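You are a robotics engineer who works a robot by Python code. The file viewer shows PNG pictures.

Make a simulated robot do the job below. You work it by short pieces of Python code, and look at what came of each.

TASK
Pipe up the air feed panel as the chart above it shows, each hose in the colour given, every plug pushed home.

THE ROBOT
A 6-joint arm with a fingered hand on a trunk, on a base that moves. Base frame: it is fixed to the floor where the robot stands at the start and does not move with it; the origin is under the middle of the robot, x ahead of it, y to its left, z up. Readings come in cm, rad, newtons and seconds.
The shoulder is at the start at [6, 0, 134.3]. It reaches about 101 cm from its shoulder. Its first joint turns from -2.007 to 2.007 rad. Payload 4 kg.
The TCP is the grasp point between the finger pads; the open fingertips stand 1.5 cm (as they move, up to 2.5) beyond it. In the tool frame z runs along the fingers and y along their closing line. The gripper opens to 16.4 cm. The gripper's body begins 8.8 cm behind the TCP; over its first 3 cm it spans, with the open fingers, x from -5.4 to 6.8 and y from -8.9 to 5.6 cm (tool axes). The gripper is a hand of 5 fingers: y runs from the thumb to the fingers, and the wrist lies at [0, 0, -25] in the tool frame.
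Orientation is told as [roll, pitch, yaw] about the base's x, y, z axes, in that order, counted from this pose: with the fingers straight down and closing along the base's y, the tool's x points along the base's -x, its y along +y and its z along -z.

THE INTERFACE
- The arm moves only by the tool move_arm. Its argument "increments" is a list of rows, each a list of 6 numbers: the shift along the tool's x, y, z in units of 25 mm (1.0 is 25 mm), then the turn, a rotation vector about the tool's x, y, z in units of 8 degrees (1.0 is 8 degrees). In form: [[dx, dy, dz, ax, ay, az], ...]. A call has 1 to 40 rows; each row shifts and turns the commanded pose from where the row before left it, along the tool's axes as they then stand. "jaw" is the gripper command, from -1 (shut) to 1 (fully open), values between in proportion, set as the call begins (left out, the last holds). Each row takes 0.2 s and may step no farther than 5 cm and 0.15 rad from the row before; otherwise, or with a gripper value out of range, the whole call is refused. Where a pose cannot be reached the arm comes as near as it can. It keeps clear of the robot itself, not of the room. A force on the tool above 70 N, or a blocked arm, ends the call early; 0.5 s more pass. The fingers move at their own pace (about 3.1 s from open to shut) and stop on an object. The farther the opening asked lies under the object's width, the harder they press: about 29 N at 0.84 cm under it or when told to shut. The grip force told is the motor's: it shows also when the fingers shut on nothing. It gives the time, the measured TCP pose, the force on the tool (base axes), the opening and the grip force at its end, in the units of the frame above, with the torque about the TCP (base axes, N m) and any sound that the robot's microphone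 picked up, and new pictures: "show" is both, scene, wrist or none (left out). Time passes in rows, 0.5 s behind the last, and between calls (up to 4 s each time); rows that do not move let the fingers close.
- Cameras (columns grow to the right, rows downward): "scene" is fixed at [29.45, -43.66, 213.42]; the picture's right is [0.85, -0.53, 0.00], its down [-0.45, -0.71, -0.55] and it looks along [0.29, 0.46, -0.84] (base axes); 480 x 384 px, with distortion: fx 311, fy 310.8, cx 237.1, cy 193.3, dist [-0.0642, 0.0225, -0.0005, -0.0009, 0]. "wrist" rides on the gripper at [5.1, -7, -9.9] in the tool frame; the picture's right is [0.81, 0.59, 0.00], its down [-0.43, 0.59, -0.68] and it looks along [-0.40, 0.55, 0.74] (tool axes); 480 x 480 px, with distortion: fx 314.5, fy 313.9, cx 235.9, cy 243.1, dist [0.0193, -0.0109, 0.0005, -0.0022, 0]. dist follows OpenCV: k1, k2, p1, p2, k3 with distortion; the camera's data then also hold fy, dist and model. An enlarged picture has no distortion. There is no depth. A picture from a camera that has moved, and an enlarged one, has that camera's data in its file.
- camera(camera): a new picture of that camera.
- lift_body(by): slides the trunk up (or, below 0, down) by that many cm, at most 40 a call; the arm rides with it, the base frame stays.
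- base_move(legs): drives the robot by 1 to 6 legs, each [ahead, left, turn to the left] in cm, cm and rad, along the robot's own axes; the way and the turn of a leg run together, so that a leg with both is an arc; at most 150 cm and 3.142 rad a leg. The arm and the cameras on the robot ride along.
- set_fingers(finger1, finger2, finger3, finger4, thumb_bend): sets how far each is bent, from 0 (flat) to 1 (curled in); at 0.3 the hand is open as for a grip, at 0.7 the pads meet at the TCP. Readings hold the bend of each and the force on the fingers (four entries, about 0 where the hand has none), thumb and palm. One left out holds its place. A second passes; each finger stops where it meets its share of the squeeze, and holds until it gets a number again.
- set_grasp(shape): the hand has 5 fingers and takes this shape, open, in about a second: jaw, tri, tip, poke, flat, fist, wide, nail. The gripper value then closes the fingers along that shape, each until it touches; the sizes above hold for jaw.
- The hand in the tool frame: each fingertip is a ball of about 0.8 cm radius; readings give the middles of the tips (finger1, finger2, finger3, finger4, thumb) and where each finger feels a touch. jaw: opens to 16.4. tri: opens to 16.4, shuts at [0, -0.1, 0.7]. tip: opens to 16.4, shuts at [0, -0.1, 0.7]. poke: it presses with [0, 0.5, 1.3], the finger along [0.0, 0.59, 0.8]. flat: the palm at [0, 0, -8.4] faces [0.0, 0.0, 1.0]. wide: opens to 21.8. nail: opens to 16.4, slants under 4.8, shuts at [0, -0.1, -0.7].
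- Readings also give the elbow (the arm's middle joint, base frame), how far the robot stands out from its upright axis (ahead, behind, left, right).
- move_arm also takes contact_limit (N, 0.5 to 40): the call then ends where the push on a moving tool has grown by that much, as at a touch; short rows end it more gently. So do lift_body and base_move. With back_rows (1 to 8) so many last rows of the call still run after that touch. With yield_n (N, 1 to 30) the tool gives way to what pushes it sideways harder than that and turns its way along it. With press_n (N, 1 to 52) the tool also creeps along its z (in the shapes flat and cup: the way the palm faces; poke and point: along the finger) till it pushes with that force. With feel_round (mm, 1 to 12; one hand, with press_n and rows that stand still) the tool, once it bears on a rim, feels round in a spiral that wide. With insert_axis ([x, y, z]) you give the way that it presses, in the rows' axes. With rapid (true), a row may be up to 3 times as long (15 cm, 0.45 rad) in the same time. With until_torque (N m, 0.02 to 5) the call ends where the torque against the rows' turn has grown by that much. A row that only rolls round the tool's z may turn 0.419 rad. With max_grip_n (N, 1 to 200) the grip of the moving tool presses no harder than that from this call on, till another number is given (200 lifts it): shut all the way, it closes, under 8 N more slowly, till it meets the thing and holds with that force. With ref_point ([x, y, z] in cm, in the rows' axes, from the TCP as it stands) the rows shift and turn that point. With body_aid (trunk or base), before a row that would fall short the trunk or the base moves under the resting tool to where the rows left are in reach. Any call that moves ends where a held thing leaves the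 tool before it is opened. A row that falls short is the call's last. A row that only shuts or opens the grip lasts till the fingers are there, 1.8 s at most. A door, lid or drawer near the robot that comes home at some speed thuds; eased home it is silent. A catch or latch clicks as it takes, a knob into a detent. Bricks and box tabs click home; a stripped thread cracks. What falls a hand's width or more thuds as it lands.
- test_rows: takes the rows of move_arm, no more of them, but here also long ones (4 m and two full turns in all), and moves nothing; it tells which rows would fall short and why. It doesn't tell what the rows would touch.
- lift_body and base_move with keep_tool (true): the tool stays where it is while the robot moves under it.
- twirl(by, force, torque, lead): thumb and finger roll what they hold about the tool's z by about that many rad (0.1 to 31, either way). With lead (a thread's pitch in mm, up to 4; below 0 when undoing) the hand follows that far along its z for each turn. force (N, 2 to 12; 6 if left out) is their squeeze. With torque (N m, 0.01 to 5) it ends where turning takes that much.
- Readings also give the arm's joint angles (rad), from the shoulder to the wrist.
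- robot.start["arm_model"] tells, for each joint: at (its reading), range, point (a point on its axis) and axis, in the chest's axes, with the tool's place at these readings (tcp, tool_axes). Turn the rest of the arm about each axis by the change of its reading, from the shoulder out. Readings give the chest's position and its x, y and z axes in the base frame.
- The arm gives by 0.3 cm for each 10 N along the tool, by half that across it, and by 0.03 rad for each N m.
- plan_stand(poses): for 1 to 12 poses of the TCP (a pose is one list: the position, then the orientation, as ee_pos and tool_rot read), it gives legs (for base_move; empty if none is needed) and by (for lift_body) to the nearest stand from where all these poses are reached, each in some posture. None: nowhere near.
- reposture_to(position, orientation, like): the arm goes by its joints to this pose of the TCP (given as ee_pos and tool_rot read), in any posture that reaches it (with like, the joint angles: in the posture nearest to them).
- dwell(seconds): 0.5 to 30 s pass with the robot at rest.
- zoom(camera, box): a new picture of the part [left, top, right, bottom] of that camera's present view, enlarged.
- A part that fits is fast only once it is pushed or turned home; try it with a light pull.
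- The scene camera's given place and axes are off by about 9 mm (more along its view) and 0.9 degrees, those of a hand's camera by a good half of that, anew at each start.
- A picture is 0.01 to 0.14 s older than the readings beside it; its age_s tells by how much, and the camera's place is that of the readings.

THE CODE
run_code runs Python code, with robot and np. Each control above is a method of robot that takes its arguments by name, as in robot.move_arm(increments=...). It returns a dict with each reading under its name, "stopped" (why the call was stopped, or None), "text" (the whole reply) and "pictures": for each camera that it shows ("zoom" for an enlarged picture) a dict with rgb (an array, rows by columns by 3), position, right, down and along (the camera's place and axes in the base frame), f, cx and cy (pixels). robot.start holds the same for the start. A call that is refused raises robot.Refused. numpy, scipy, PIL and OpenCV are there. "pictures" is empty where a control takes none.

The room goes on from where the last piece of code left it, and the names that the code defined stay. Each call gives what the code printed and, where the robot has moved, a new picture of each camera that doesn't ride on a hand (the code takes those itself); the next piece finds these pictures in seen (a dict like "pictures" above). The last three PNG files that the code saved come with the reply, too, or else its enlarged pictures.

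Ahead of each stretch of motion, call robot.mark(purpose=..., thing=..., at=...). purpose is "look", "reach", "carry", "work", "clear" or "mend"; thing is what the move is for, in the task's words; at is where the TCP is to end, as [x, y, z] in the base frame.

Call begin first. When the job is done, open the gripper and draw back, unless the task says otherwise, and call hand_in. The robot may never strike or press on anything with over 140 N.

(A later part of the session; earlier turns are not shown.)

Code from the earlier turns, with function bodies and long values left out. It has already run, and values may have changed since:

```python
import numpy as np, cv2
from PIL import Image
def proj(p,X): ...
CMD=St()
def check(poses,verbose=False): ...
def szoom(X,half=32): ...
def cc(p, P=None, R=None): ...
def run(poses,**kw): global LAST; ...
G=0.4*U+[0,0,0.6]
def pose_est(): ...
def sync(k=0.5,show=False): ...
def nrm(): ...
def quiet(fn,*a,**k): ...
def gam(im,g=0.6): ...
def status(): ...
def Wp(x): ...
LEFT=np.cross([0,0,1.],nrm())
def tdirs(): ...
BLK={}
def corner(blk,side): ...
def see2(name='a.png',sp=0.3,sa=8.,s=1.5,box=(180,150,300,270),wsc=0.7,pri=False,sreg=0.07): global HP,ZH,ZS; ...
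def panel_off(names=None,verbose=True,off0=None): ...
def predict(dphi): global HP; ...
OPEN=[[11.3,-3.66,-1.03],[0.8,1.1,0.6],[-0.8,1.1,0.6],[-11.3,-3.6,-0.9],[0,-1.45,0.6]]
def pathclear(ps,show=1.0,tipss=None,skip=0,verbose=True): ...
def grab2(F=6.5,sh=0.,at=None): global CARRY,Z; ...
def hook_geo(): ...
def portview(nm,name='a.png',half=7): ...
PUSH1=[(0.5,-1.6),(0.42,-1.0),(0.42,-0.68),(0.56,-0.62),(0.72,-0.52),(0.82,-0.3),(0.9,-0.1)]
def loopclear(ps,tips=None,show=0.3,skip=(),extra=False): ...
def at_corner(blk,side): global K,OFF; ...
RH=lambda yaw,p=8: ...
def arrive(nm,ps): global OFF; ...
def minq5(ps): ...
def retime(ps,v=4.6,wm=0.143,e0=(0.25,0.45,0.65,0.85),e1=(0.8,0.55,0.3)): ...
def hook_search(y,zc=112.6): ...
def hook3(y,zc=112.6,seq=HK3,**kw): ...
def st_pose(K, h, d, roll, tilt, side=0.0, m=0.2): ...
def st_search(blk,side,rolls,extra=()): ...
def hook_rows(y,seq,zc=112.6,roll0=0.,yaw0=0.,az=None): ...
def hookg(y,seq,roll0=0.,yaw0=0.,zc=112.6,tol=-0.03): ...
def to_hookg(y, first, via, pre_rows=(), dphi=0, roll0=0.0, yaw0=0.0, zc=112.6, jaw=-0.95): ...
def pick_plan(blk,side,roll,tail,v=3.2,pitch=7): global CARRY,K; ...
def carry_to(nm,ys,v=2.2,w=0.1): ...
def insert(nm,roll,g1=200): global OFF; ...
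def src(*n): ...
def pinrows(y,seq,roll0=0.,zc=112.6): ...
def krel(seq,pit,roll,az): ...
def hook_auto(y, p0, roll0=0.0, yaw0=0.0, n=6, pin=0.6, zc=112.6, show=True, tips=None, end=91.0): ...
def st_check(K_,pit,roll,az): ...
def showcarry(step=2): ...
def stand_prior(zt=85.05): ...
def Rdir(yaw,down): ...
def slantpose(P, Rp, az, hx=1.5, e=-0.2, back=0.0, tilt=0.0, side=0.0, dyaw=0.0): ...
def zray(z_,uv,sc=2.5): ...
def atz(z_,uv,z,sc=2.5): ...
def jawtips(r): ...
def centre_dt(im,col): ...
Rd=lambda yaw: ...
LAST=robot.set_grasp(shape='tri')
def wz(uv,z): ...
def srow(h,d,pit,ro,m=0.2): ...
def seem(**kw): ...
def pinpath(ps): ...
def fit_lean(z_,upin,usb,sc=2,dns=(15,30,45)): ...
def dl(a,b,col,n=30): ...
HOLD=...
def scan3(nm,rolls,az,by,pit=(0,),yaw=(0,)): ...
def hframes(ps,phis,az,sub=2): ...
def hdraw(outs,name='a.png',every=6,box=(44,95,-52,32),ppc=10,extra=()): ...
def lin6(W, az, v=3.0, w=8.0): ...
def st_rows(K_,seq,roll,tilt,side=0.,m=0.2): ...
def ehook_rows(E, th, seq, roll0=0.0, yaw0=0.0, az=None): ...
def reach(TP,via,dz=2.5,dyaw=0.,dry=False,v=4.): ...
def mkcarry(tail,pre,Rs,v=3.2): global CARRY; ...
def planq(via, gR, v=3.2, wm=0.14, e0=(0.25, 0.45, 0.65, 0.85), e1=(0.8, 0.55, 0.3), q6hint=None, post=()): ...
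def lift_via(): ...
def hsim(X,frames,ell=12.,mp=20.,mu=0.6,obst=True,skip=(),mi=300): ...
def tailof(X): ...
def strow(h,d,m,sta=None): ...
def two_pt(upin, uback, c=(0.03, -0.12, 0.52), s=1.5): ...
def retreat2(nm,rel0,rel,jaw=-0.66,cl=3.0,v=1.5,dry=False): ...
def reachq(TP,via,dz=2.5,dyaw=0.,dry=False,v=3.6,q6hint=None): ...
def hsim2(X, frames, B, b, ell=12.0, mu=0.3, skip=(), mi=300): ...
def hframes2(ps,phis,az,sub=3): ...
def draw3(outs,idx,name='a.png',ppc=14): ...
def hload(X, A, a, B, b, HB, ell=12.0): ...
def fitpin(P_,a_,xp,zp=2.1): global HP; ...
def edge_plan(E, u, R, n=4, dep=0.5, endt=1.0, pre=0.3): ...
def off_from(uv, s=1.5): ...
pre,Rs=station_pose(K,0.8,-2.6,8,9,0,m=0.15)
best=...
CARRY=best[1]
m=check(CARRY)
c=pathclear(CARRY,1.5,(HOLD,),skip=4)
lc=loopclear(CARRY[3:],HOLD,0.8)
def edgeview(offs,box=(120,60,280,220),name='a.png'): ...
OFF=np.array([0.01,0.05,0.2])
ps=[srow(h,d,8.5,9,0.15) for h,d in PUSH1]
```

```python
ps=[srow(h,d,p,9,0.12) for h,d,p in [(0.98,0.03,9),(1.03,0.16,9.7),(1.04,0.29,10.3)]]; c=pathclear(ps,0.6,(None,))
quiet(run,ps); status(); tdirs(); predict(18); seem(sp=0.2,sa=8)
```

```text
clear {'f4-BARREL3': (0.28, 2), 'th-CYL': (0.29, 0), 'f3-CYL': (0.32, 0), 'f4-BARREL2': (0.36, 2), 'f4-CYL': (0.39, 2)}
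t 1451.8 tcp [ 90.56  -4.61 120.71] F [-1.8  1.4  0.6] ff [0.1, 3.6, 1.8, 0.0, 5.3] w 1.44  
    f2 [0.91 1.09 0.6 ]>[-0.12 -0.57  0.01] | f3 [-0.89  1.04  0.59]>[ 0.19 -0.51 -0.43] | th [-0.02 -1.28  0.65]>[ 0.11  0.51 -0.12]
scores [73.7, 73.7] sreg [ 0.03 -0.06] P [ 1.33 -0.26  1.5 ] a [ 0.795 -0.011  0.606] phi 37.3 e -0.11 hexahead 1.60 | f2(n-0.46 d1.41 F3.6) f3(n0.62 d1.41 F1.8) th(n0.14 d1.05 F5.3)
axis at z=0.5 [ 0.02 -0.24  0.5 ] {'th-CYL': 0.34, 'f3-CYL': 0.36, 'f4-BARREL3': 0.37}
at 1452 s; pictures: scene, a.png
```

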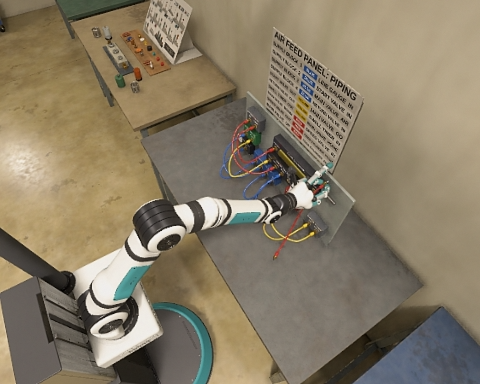

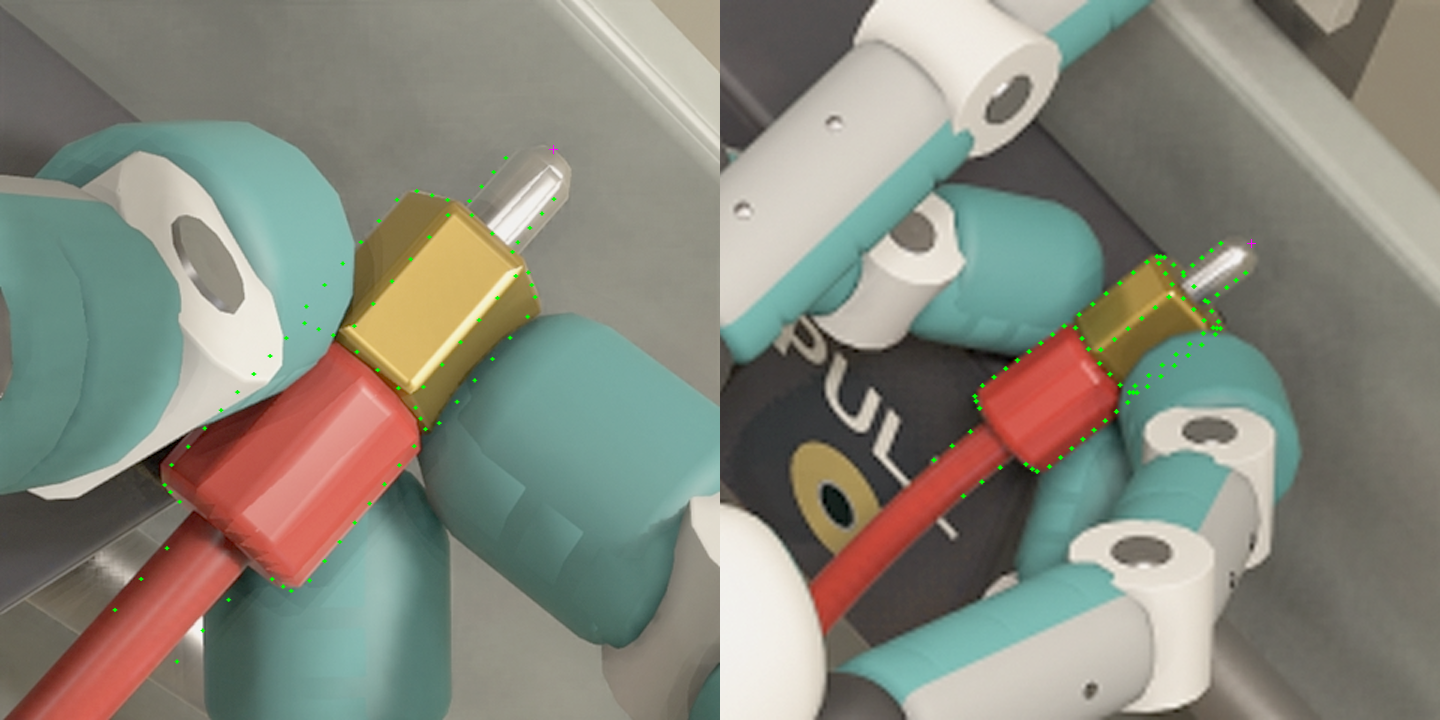

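```python
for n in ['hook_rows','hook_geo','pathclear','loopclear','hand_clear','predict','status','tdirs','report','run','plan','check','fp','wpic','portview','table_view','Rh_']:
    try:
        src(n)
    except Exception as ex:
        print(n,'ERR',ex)
from PIL import Image
a=robot.camera(camera='scene')['pictures']['scene']['rgb']; b=robot.camera(camera='wrist')['pictures']['wrist']['rgb']
z=robot.zoom(camera='scene',box=[240,60,400,220])['pictures']['zoom']['rgb']
Image.fromarray(a).resize((960,768)).save('s.png'); Image.fromarray(b).resize((900,900)).save('w.png'); Image.fromarray(z).resize((900,900)).save('z.png')
```

```text
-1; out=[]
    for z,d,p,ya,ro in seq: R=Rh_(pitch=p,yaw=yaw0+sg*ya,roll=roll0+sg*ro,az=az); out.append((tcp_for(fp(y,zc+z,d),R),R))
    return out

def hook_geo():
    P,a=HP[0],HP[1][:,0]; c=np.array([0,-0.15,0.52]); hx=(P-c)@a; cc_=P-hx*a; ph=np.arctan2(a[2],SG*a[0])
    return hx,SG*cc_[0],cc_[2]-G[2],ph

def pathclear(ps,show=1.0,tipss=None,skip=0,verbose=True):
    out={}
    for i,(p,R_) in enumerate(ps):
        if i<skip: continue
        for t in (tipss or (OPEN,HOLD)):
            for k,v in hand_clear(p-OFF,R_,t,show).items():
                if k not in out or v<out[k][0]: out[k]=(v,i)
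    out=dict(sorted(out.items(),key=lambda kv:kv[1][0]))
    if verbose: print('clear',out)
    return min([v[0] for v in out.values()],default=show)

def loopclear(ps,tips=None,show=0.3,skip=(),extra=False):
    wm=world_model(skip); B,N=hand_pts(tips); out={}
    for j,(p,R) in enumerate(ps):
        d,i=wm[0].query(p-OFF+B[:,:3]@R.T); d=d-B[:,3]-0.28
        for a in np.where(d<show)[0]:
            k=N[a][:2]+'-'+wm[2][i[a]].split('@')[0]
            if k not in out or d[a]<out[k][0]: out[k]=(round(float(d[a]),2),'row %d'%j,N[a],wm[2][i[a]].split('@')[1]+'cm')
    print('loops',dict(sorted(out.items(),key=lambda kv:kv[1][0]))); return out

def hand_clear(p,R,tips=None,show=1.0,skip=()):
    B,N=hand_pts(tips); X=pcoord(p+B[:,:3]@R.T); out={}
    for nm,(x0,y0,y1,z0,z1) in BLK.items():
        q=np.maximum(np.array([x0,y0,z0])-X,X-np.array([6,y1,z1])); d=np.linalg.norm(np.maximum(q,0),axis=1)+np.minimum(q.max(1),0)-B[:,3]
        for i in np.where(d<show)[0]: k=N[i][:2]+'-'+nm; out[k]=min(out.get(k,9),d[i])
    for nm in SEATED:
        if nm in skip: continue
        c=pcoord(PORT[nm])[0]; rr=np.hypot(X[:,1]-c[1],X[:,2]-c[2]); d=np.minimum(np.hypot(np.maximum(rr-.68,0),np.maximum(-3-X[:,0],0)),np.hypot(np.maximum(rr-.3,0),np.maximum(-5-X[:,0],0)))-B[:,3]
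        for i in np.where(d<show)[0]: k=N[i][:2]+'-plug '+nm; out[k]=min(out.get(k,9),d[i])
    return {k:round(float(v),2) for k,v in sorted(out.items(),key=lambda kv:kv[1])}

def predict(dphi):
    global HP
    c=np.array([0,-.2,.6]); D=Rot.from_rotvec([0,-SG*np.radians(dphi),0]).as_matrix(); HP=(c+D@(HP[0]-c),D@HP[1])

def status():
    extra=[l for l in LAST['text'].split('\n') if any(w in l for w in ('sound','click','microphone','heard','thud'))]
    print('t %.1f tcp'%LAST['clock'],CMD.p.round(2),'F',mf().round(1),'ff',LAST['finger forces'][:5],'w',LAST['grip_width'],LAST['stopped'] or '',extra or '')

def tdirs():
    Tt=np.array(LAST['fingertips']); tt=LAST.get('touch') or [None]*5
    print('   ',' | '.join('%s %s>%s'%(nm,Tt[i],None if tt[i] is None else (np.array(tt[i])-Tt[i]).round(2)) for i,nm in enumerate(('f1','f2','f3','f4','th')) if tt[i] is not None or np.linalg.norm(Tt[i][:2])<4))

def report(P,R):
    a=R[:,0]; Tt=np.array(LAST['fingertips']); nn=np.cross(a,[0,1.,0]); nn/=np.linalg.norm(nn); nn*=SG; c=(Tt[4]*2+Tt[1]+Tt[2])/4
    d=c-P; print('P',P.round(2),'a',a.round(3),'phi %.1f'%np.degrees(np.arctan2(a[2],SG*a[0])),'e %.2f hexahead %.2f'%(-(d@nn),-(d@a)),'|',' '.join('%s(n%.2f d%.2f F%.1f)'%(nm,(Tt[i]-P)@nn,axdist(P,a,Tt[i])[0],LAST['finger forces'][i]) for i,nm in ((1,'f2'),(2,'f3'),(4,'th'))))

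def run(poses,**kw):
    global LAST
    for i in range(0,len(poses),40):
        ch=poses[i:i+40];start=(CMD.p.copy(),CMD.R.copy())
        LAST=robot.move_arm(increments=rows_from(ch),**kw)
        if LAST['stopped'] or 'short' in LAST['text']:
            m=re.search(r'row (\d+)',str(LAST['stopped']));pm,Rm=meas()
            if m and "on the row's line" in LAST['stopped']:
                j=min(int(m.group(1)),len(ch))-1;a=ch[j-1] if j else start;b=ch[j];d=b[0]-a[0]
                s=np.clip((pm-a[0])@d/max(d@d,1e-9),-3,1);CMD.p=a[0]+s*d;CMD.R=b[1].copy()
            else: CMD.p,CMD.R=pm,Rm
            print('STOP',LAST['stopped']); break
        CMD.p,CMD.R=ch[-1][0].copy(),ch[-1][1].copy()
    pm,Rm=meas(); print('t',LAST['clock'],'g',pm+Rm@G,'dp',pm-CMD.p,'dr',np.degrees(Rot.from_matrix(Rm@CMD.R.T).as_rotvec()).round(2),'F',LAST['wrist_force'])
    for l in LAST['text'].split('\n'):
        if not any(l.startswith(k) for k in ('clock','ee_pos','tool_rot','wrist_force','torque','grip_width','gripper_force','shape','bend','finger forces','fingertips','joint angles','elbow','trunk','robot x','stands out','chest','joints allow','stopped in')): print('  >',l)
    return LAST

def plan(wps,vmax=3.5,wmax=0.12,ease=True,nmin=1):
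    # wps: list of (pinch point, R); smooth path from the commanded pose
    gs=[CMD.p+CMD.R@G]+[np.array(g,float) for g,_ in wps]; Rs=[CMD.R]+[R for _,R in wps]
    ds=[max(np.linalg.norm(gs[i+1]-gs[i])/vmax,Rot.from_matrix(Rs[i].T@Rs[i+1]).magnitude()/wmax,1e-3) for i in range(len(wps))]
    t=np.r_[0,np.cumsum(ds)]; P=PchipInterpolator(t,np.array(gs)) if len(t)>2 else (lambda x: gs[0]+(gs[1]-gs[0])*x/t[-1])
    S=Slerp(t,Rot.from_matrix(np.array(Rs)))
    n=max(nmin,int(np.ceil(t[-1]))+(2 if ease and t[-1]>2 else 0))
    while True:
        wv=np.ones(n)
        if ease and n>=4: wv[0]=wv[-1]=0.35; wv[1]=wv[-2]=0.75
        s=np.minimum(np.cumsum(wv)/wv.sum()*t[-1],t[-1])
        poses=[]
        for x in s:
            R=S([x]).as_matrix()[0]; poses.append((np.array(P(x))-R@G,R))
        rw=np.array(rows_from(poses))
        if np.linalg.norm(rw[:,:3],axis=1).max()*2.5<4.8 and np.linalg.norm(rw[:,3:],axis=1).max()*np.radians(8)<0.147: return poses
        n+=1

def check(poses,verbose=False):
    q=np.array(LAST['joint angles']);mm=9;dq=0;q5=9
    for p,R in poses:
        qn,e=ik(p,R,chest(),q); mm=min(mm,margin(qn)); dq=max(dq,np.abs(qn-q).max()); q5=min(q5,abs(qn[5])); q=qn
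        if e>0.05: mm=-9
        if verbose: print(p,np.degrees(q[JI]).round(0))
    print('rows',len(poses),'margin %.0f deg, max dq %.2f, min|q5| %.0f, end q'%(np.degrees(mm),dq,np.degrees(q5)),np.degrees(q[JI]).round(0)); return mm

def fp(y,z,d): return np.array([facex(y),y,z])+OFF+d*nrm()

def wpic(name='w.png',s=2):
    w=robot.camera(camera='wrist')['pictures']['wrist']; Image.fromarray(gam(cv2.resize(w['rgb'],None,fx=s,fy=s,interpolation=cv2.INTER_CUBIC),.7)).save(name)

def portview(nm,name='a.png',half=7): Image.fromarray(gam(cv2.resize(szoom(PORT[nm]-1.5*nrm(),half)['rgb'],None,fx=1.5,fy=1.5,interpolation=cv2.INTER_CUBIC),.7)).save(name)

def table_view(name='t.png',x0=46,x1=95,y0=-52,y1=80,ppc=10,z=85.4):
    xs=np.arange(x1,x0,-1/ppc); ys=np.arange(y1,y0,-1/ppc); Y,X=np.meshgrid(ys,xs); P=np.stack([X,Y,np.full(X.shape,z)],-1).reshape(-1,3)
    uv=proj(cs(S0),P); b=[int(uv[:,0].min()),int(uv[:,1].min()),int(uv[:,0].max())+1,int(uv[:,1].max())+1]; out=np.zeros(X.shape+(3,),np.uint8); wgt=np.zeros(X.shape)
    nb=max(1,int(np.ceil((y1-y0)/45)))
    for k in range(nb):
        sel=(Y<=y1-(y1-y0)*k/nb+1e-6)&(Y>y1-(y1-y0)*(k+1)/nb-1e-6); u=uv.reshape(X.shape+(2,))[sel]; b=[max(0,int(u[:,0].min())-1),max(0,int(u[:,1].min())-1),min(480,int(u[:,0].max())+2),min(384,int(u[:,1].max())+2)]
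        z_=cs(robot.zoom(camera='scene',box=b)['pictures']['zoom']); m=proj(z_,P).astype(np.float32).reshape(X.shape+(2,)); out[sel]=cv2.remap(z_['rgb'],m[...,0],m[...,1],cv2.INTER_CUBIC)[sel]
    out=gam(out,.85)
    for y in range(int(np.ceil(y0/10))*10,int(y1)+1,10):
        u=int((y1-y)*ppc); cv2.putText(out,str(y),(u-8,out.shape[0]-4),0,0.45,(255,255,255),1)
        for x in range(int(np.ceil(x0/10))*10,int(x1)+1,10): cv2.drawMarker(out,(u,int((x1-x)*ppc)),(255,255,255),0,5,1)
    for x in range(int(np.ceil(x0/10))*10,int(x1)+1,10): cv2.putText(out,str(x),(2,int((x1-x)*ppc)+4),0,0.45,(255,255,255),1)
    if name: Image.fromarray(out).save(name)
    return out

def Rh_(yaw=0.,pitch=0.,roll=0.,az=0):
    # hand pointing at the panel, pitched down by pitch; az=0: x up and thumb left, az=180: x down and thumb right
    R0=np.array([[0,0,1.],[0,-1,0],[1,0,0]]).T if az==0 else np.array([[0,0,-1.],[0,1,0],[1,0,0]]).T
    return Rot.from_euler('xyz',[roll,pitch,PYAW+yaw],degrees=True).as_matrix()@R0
at 1452 s; pictures: s.png, w.png, z.png
```

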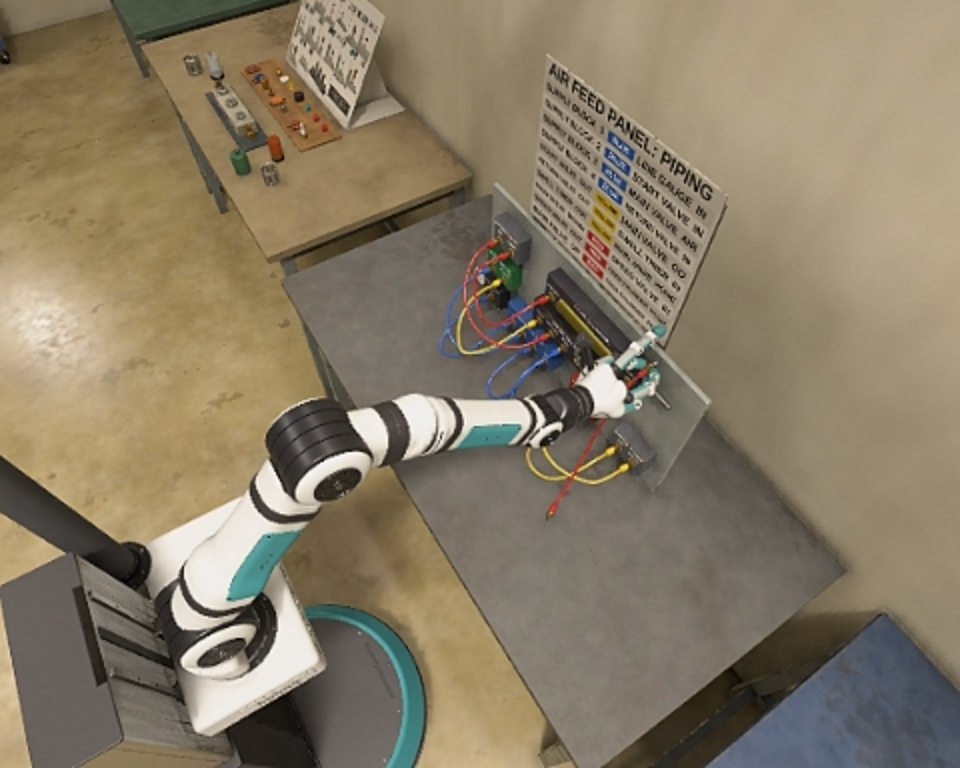

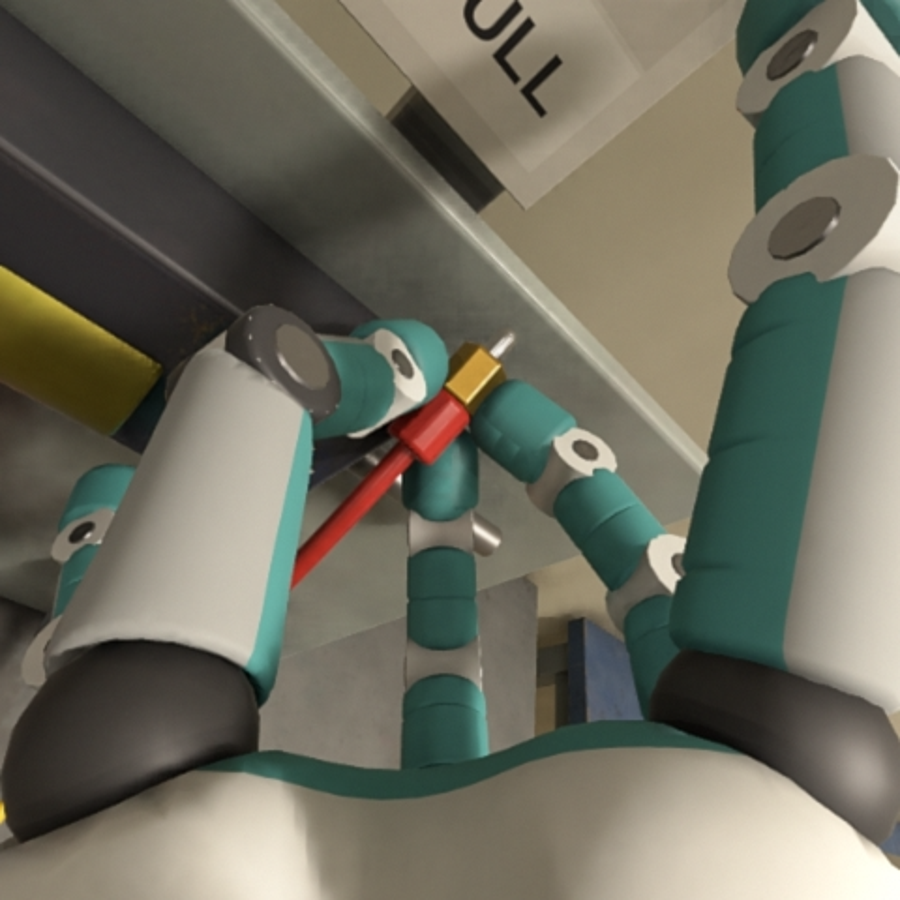

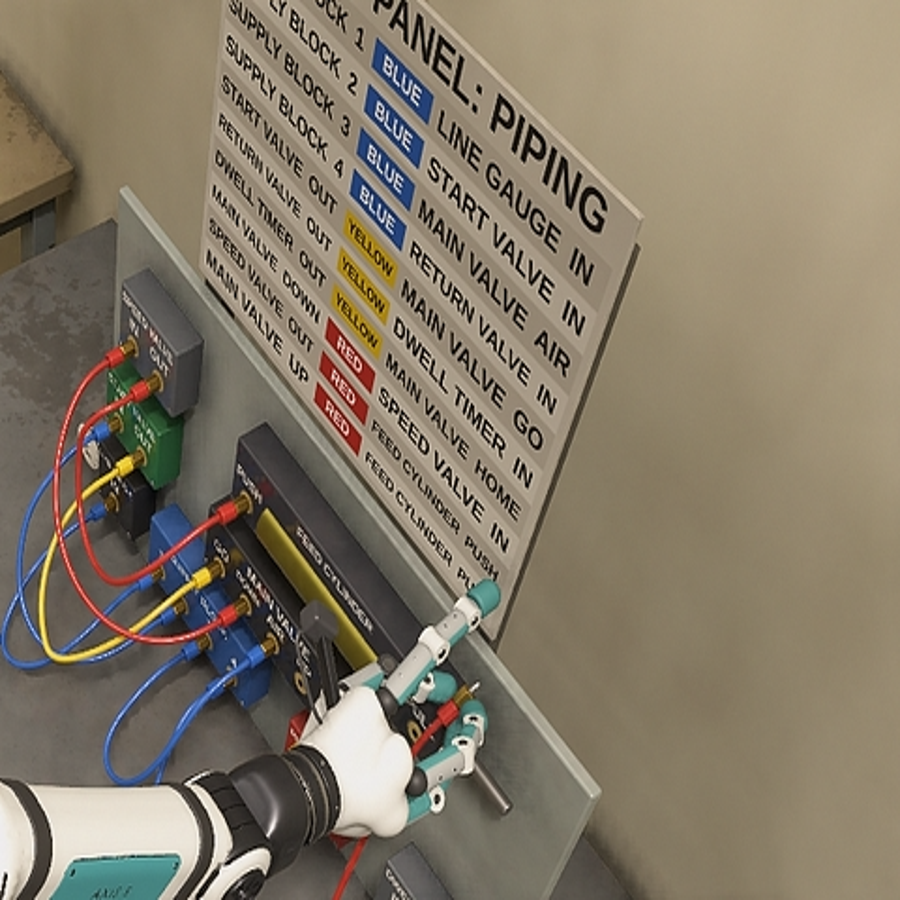

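```python
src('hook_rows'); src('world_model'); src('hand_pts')
print(hook_geo())
for y,p0,r0 in [(-2.6,10.,0.),(-2.6,6.,0.),(-3.0,8.,0.),(-3.0,8.,6.),(-3.0,8.,-6.)]:
    print('---',y,p0,r0)
    seq=hook_auto(y,p0,r0,0.,n=6,pin=0.7,end=86.,tips=HOLD)
```

```text
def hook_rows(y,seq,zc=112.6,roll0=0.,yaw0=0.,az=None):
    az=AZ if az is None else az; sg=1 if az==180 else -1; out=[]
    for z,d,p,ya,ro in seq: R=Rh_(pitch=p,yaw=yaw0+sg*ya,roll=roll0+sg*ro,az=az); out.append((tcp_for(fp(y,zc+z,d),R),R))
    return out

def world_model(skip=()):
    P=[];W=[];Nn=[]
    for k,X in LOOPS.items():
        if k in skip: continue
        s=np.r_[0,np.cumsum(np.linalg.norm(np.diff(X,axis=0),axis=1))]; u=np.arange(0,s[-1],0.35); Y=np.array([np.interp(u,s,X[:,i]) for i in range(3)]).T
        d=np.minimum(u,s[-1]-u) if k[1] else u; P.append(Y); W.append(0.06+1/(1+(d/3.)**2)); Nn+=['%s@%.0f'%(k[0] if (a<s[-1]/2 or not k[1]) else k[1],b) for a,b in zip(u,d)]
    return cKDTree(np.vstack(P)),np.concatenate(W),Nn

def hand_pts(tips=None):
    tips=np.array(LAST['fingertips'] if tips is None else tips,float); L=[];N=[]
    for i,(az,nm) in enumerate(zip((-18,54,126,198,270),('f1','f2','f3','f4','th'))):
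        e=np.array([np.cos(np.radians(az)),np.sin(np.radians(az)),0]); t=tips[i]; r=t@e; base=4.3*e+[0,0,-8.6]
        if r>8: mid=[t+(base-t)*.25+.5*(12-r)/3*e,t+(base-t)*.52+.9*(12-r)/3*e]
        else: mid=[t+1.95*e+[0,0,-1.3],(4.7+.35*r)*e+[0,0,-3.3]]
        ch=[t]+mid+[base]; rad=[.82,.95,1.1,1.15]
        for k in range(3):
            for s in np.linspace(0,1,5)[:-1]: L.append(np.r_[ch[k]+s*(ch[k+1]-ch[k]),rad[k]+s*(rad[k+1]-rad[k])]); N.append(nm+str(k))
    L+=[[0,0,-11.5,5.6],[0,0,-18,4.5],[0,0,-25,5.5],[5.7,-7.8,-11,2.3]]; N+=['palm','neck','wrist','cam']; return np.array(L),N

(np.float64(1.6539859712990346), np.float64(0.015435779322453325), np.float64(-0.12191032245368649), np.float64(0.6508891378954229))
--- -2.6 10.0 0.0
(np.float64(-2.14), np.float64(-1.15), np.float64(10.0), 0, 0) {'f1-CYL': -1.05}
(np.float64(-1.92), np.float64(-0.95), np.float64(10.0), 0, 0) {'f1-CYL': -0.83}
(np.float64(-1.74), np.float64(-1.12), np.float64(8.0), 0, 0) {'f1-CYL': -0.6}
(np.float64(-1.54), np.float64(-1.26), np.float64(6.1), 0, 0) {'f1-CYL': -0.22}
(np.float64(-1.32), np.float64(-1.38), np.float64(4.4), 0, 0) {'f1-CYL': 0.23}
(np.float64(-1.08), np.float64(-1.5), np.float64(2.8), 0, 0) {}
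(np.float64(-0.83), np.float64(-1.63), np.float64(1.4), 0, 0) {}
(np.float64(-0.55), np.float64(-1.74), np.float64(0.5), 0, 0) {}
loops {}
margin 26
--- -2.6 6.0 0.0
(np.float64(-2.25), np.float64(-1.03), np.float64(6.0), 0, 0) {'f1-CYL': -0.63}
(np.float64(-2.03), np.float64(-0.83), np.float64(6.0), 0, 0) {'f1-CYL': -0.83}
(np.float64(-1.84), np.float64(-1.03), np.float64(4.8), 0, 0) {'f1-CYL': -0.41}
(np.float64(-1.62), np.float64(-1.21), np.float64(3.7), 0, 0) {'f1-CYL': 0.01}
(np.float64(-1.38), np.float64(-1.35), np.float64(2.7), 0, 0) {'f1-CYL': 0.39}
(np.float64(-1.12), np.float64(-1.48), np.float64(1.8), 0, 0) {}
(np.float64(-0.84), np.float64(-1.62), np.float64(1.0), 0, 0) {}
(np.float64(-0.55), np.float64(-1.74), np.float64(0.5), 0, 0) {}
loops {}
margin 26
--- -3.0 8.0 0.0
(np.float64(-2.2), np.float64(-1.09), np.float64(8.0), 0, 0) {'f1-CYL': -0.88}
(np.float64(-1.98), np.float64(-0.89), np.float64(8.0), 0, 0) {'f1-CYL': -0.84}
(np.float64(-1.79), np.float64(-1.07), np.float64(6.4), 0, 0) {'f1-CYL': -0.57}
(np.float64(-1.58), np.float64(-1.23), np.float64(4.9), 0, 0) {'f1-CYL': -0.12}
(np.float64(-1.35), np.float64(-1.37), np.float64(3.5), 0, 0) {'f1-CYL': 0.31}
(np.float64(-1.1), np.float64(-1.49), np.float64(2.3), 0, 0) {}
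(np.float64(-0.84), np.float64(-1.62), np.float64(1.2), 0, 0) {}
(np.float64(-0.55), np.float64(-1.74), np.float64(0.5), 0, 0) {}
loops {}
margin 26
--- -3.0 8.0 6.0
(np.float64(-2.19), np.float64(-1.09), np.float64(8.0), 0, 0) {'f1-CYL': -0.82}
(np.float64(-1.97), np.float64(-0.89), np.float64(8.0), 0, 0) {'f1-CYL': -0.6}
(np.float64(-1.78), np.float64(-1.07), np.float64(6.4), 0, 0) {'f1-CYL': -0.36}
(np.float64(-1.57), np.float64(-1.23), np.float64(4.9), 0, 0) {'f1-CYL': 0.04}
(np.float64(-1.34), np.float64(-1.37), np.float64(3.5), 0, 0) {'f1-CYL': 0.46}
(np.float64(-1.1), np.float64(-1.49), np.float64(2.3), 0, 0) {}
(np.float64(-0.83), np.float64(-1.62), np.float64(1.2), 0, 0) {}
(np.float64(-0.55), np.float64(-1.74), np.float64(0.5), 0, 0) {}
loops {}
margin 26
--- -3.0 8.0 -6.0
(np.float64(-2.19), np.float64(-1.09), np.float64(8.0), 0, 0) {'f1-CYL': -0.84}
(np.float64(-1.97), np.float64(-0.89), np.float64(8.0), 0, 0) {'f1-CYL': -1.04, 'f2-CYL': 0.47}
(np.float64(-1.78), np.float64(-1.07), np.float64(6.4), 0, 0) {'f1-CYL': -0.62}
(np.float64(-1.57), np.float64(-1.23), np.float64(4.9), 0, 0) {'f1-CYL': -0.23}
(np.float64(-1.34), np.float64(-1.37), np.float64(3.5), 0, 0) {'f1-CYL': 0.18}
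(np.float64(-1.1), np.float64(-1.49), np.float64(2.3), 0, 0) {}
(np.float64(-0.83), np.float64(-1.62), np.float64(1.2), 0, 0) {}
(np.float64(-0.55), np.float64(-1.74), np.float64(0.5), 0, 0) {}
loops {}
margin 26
at 1452 s; pictures: none, as the robot has not moved
```

```python
print(np.array(HOLD)); print(np.array(OPEN)); print(np.array(LAST['fingertips'])); print(BLK); print(LAST['text'])
```

```text
[[ 8.93 -2.95  0.53]
 [ 0.75  1.    0.56]
 [-0.75  1.03  0.55]
 [-8.93 -2.9   0.53]
 [ 0.   -1.33  0.55]]
[[ 11.3   -3.66  -1.03]
 [  0.8    1.1    0.6 ]
 [ -0.8    1.1    0.6 ]
 [-11.3   -3.6   -0.9 ]
 [  0.    -1.45   0.6 ]]
[[ 8.93 -2.89  0.51]
 [ 0.91  1.09  0.6 ]
 [-0.89  1.04  0.59]
 [-8.91 -2.92  0.5 ]
 [-0.02 -1.28  0.65]]
{'SPEED': (0.0, 35.6, 45.3, 112.6, 119.5), 'CYL': (0.0, -4.5, 25.4, 112.6, 119.5), 'START': (0.0, 37.6, 47.35, 102.11999999999999, 109.02), 'MAIN': (0.0, 4.68, 28.3, 102.11999999999999, 109.02), 'SUPPLY': (0.0, 19.2, 37.8, 91.64, 98.54), 'RETURN': (0.0, 2.62, 12.42, 91.64, 98.54), 'DWELL': (0.0, -12.9, -3.1, 91.64, 98.54), 'GAUGE': (0.0, 41.4, 48.6, 91.72, 98.56), 'DIAL': (-0.3, 48.5, 54.2, 92.5, 98.5), 'BARREL': (-1.6, 0.3, 20.8, 113.85, 115.15), 'PLATE': (2.95, -17, 50.8, 85, 125), 'TABLE': (-43, -80, 100, 80, 85.05), 'BARREL2': (-1.25, 0.3, 20.8, 113.3, 115.7), 'BARREL3': (-0.65, 0.3, 20.8, 112.9, 116.1)}
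clock: 1451.8
ee_pos: [90.35, -4.74, 120.74]
tool_rot: [-0.706, 1.329, 2.434]
wrist_force: [-1.8, 1.4, 0.6]
torque: [0.03, -0.01, -0.01]
grip_width: 1.44
gripper_force: 6.9
shape: tri
bend: [0.27, 0.68, 0.68, 0.27, 0.67]
finger forces: [0.1, 3.6, 1.8, 0.0, 5.3, 0.0]
fingertips: [[8.93, -2.89, 0.51], [0.91, 1.09, 0.6], [-0.89, 1.04, 0.59], [-8.91, -2.92, 0.5], [-0.02, -1.28, 0.65]]
touch: [-, [0.79, 0.52, 0.61], [-0.7, 0.53, 0.16], -, [0.09, -0.77, 0.53]]
joint angles: [-0.016, 0.607, 0.0, 1.667, 0.005, -0.522, 1.726]
elbow: [32.46, -5.29, 148.45]
joints allow a turn about the tool's z of: [1.222, -4.712]
trunk travel left (down, up): [-74.6, 24.4]
robot x, y, heading: [2.75, -6.17, 0.003]
stands out: [90.6, 34.2, 31.6, 31.3]
chest position: [3.23, -5.75, 121.76]
chest axes: [[1.0, -0.0008, -0.0018], [0.0008, 1.0, -0.0009], [0.0018, 0.0009, 1.0]]
at 1452 s; pictures: none, as the robot has not moved
```

```python
print(G)
for y,p0,r0 in [(-2.6,2.,0.),(-2.6,0.,0.),(-2.6,-2.,0.),(-2.6,-4.,0.),(-3.0,0.,8.)]:
    print('---',y,p0,r0)
    seq=hook_auto(y,p0,r0,0.,n=6,pin=0.7,end=86.,tips=HOLD)
import inspect
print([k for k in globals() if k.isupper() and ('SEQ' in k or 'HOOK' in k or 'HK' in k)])
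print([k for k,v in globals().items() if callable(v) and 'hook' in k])
```

```text
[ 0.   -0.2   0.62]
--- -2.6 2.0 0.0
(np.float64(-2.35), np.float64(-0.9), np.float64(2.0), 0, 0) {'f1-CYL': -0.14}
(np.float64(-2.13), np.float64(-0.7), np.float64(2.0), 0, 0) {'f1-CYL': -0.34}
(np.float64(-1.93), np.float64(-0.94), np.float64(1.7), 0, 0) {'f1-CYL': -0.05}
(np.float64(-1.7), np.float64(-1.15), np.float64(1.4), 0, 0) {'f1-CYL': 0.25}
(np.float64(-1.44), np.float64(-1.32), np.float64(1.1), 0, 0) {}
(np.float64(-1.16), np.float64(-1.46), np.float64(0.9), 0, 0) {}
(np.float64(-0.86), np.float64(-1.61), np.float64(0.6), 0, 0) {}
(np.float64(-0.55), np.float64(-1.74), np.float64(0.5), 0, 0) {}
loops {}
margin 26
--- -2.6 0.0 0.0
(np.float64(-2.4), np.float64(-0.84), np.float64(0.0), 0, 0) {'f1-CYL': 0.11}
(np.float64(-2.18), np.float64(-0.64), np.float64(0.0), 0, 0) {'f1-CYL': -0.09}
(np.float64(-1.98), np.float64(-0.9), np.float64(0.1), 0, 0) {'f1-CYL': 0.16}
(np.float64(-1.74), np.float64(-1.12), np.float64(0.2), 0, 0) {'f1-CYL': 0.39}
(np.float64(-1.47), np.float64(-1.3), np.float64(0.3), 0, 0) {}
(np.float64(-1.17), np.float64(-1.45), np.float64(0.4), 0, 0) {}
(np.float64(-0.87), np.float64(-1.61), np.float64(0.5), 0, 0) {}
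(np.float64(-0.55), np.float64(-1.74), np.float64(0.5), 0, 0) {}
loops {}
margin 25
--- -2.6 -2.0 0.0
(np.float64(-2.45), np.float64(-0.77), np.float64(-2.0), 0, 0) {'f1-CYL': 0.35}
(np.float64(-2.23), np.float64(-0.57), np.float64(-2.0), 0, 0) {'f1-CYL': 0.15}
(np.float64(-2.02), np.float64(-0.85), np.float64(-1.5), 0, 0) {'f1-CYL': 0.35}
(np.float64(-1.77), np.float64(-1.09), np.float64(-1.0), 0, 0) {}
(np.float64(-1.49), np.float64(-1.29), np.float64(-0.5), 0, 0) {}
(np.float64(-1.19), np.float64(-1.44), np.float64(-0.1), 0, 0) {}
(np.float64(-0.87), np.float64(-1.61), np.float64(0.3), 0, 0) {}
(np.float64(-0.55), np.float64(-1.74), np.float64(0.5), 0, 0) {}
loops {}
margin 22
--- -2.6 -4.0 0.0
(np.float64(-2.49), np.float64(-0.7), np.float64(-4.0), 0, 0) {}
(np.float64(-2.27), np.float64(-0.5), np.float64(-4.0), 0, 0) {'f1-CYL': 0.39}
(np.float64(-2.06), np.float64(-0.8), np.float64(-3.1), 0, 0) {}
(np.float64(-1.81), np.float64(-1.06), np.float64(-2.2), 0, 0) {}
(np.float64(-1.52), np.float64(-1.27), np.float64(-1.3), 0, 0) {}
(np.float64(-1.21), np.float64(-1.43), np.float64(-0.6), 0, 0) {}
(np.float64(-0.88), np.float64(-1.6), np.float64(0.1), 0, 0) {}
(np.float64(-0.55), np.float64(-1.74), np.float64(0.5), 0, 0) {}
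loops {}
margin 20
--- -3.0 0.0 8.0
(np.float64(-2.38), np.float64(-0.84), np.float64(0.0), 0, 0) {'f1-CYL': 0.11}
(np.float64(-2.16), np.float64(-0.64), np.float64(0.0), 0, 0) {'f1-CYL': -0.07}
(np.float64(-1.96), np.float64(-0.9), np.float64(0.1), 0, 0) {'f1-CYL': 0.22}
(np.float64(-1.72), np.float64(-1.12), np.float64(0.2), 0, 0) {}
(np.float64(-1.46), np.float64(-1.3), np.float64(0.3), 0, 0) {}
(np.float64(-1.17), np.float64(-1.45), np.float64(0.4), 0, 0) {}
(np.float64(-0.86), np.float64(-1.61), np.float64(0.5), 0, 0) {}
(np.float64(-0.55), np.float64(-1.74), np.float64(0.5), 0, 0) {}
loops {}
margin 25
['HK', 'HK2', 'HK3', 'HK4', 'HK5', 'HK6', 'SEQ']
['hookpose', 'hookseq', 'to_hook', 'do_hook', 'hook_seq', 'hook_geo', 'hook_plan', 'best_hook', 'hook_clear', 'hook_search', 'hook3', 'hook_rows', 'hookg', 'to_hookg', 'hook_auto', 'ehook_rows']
at 1452 s; pictures: none, as the robot has not moved
```

```python
to_hookg(-2.6,(-2.7,-1.15,-3.,0,0),[(-3.2,117.0,-2.9),(-2.7,112.5,-2.7)],jaw=-0.9)
OFF=panel_off(off0=np.array([-0.05,-0.05,0.15]))
im=see2(sp=0.2,sa=6,pri=True)
Image.fromarray(gam(cv2.resize(szoom(np.array([84,-4,102.]),22)['rgb'],None,fx=1.7,fy=1.7,interpolation=cv2.INTER_CUBIC),.7)).save('b.png')
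```

```text
clear {}
loops {}
t 1454.0 tcp [ 88.91  -2.77 110.07] F [ 0.1  0.2 -1. ] ff [0.1, 2.9, 2.3, 0.0, 4.9] w 1.53  
    f2 [0.83 1.19 0.62]>[-0.03 -0.49  0.  ] | f3 [-0.83  1.06  0.64]>[ 0.2  -0.46 -0.36] | th [-0.02 -1.28  0.65]>[ 0.09  0.56 -0.17]
PULL [0.08 0.15 0.1 ] 100% => off [0.07 0.15 0.1 ] sd [0.13 0.07 0.03]
scores [75.1, 75.1] sreg [-0.03  0.01] P [ 1.35 -0.18  1.51] a [ 0.797 -0.034  0.603] phi 37.1 e -0.12 hexahead 1.61 | f2(n-0.40 d1.40 F2.9) f3(n0.62 d1.32 F2.3) th(n0.14 d1.16 F4.9)
at 1454 s; pictures: scene, a.png, b.png
```

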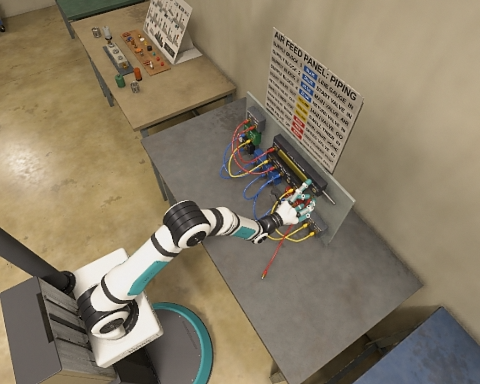

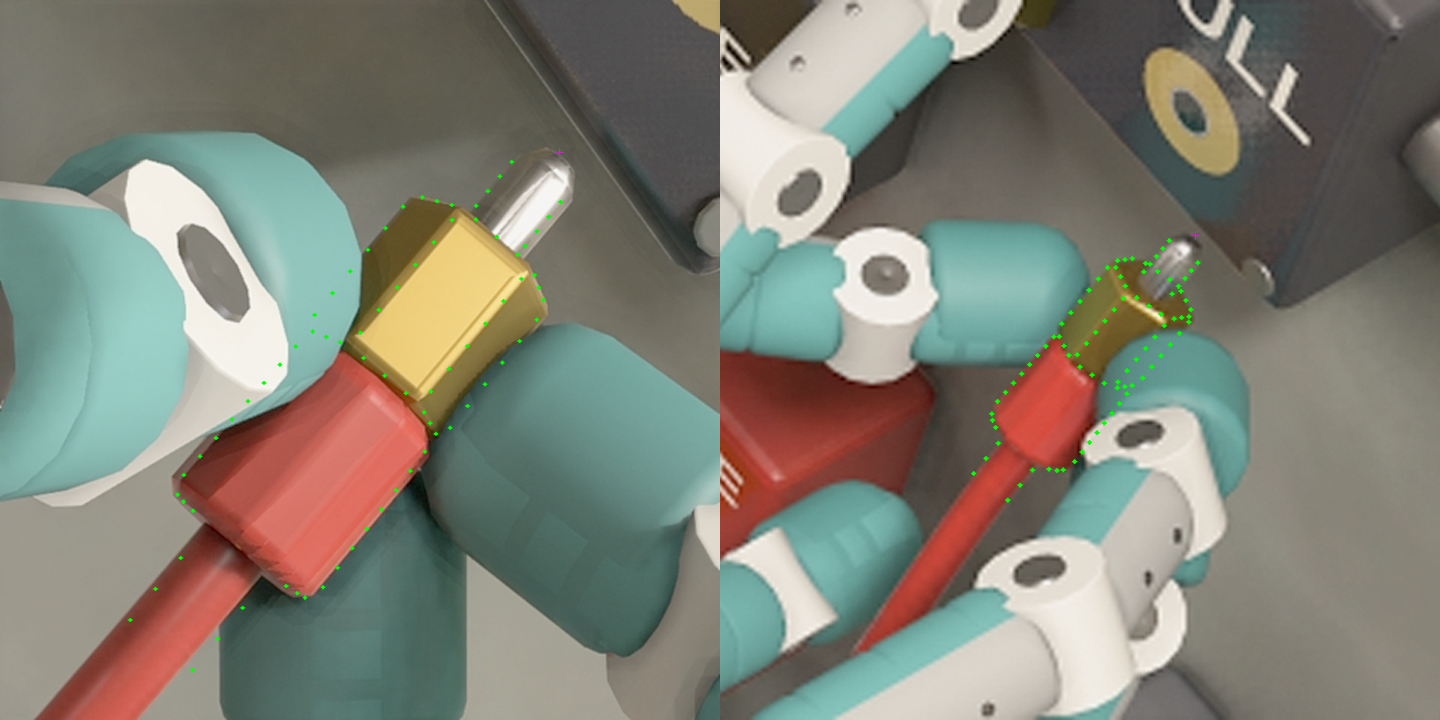

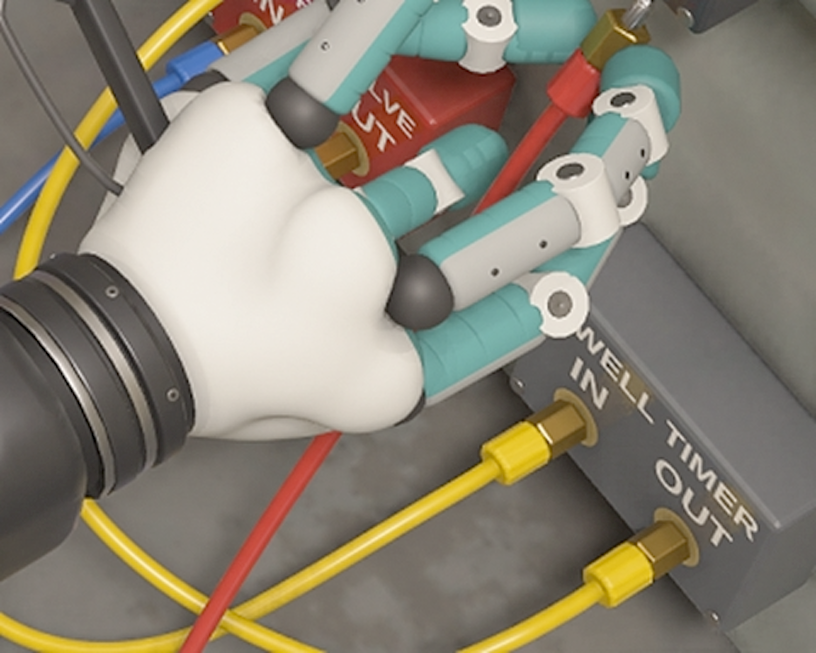

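```python
seq=hook_auto(-2.5,-3.,0.,0.,n=6,pin=0.7,end=86.,tips=HOLD); seq=[tuple(map(float,s)) for s in seq]
robot.mark(purpose='work',thing='red hose plug: straighten in the fingers under the block edge',at=list(map(float,hook_rows(-2.5,seq)[-1][0])))
im=hookg(-2.5,seq)
im=see2(sp=0.15,sa=5)
```

```text
(np.float64(-2.49), np.float64(-0.74), np.float64(-3.0), 0, 0) {'f1-CYL': 0.48}
(np.float64(-2.27), np.float64(-0.54), np.float64(-3.0), 0, 0) {'f1-CYL': 0.28}
(np.float64(-2.06), np.float64(-0.84), np.float64(-2.3), 0, 0) {'f1-CYL': 0.47}
(np.float64(-1.81), np.float64(-1.09), np.float64(-1.6), 0, 0) {}
(np.float64(-1.52), np.float64(-1.3), np.float64(-0.9), 0, 0) {}
(np.float64(-1.21), np.float64(-1.46), np.float64(-0.3), 0, 0) {}
(np.float64(-0.88), np.float64(-1.63), np.float64(0.2), 0, 0) {}
(np.float64(-0.55), np.float64(-1.76), np.float64(0.5), 0, 0) {}
loops {}
margin 21
clear {'f1-CYL': (0.28, 1)}
t 1456.1 tcp [ 88.36  -2.58 112.16] F [-0.7 -1.1 -0.5] ff [0.1, 1.1, 1.8, 0.1, 1.5] w 1.28  
    f2 [0.68 0.89 0.48]>[-0.31 -0.33  0.05] | f3 [-0.74  0.96  0.62]>[ 0.47 -0.34 -0.09] | th [-0.01 -0.92  0.49]>[0.01 0.17 0.11]
scores [36.7, 36.7, 36.6] P [ 0.05 -0.24  1.82] a [ 0.05  -0.034  0.998] phi 87.2 e -0.00 hexahead 1.31 | f2(n-0.70 d1.29 F1.1) f3(n0.73 d1.37 F1.8) th(n-0.01 d0.72 F1.5)
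scores [62.7, 62.6] sreg [0.09 0.01] P [ 0.04 -0.25  1.89] a [ 0.073 -0.03   0.997] phi 85.8 e 0.04 hexahead 1.38 | f2(n-0.74 d1.32 F1.1) f3(n0.68 d1.35 F1.8) th(n-0.06 d0.72 F1.5)
at 1458 s; pictures: scene, a.png
```

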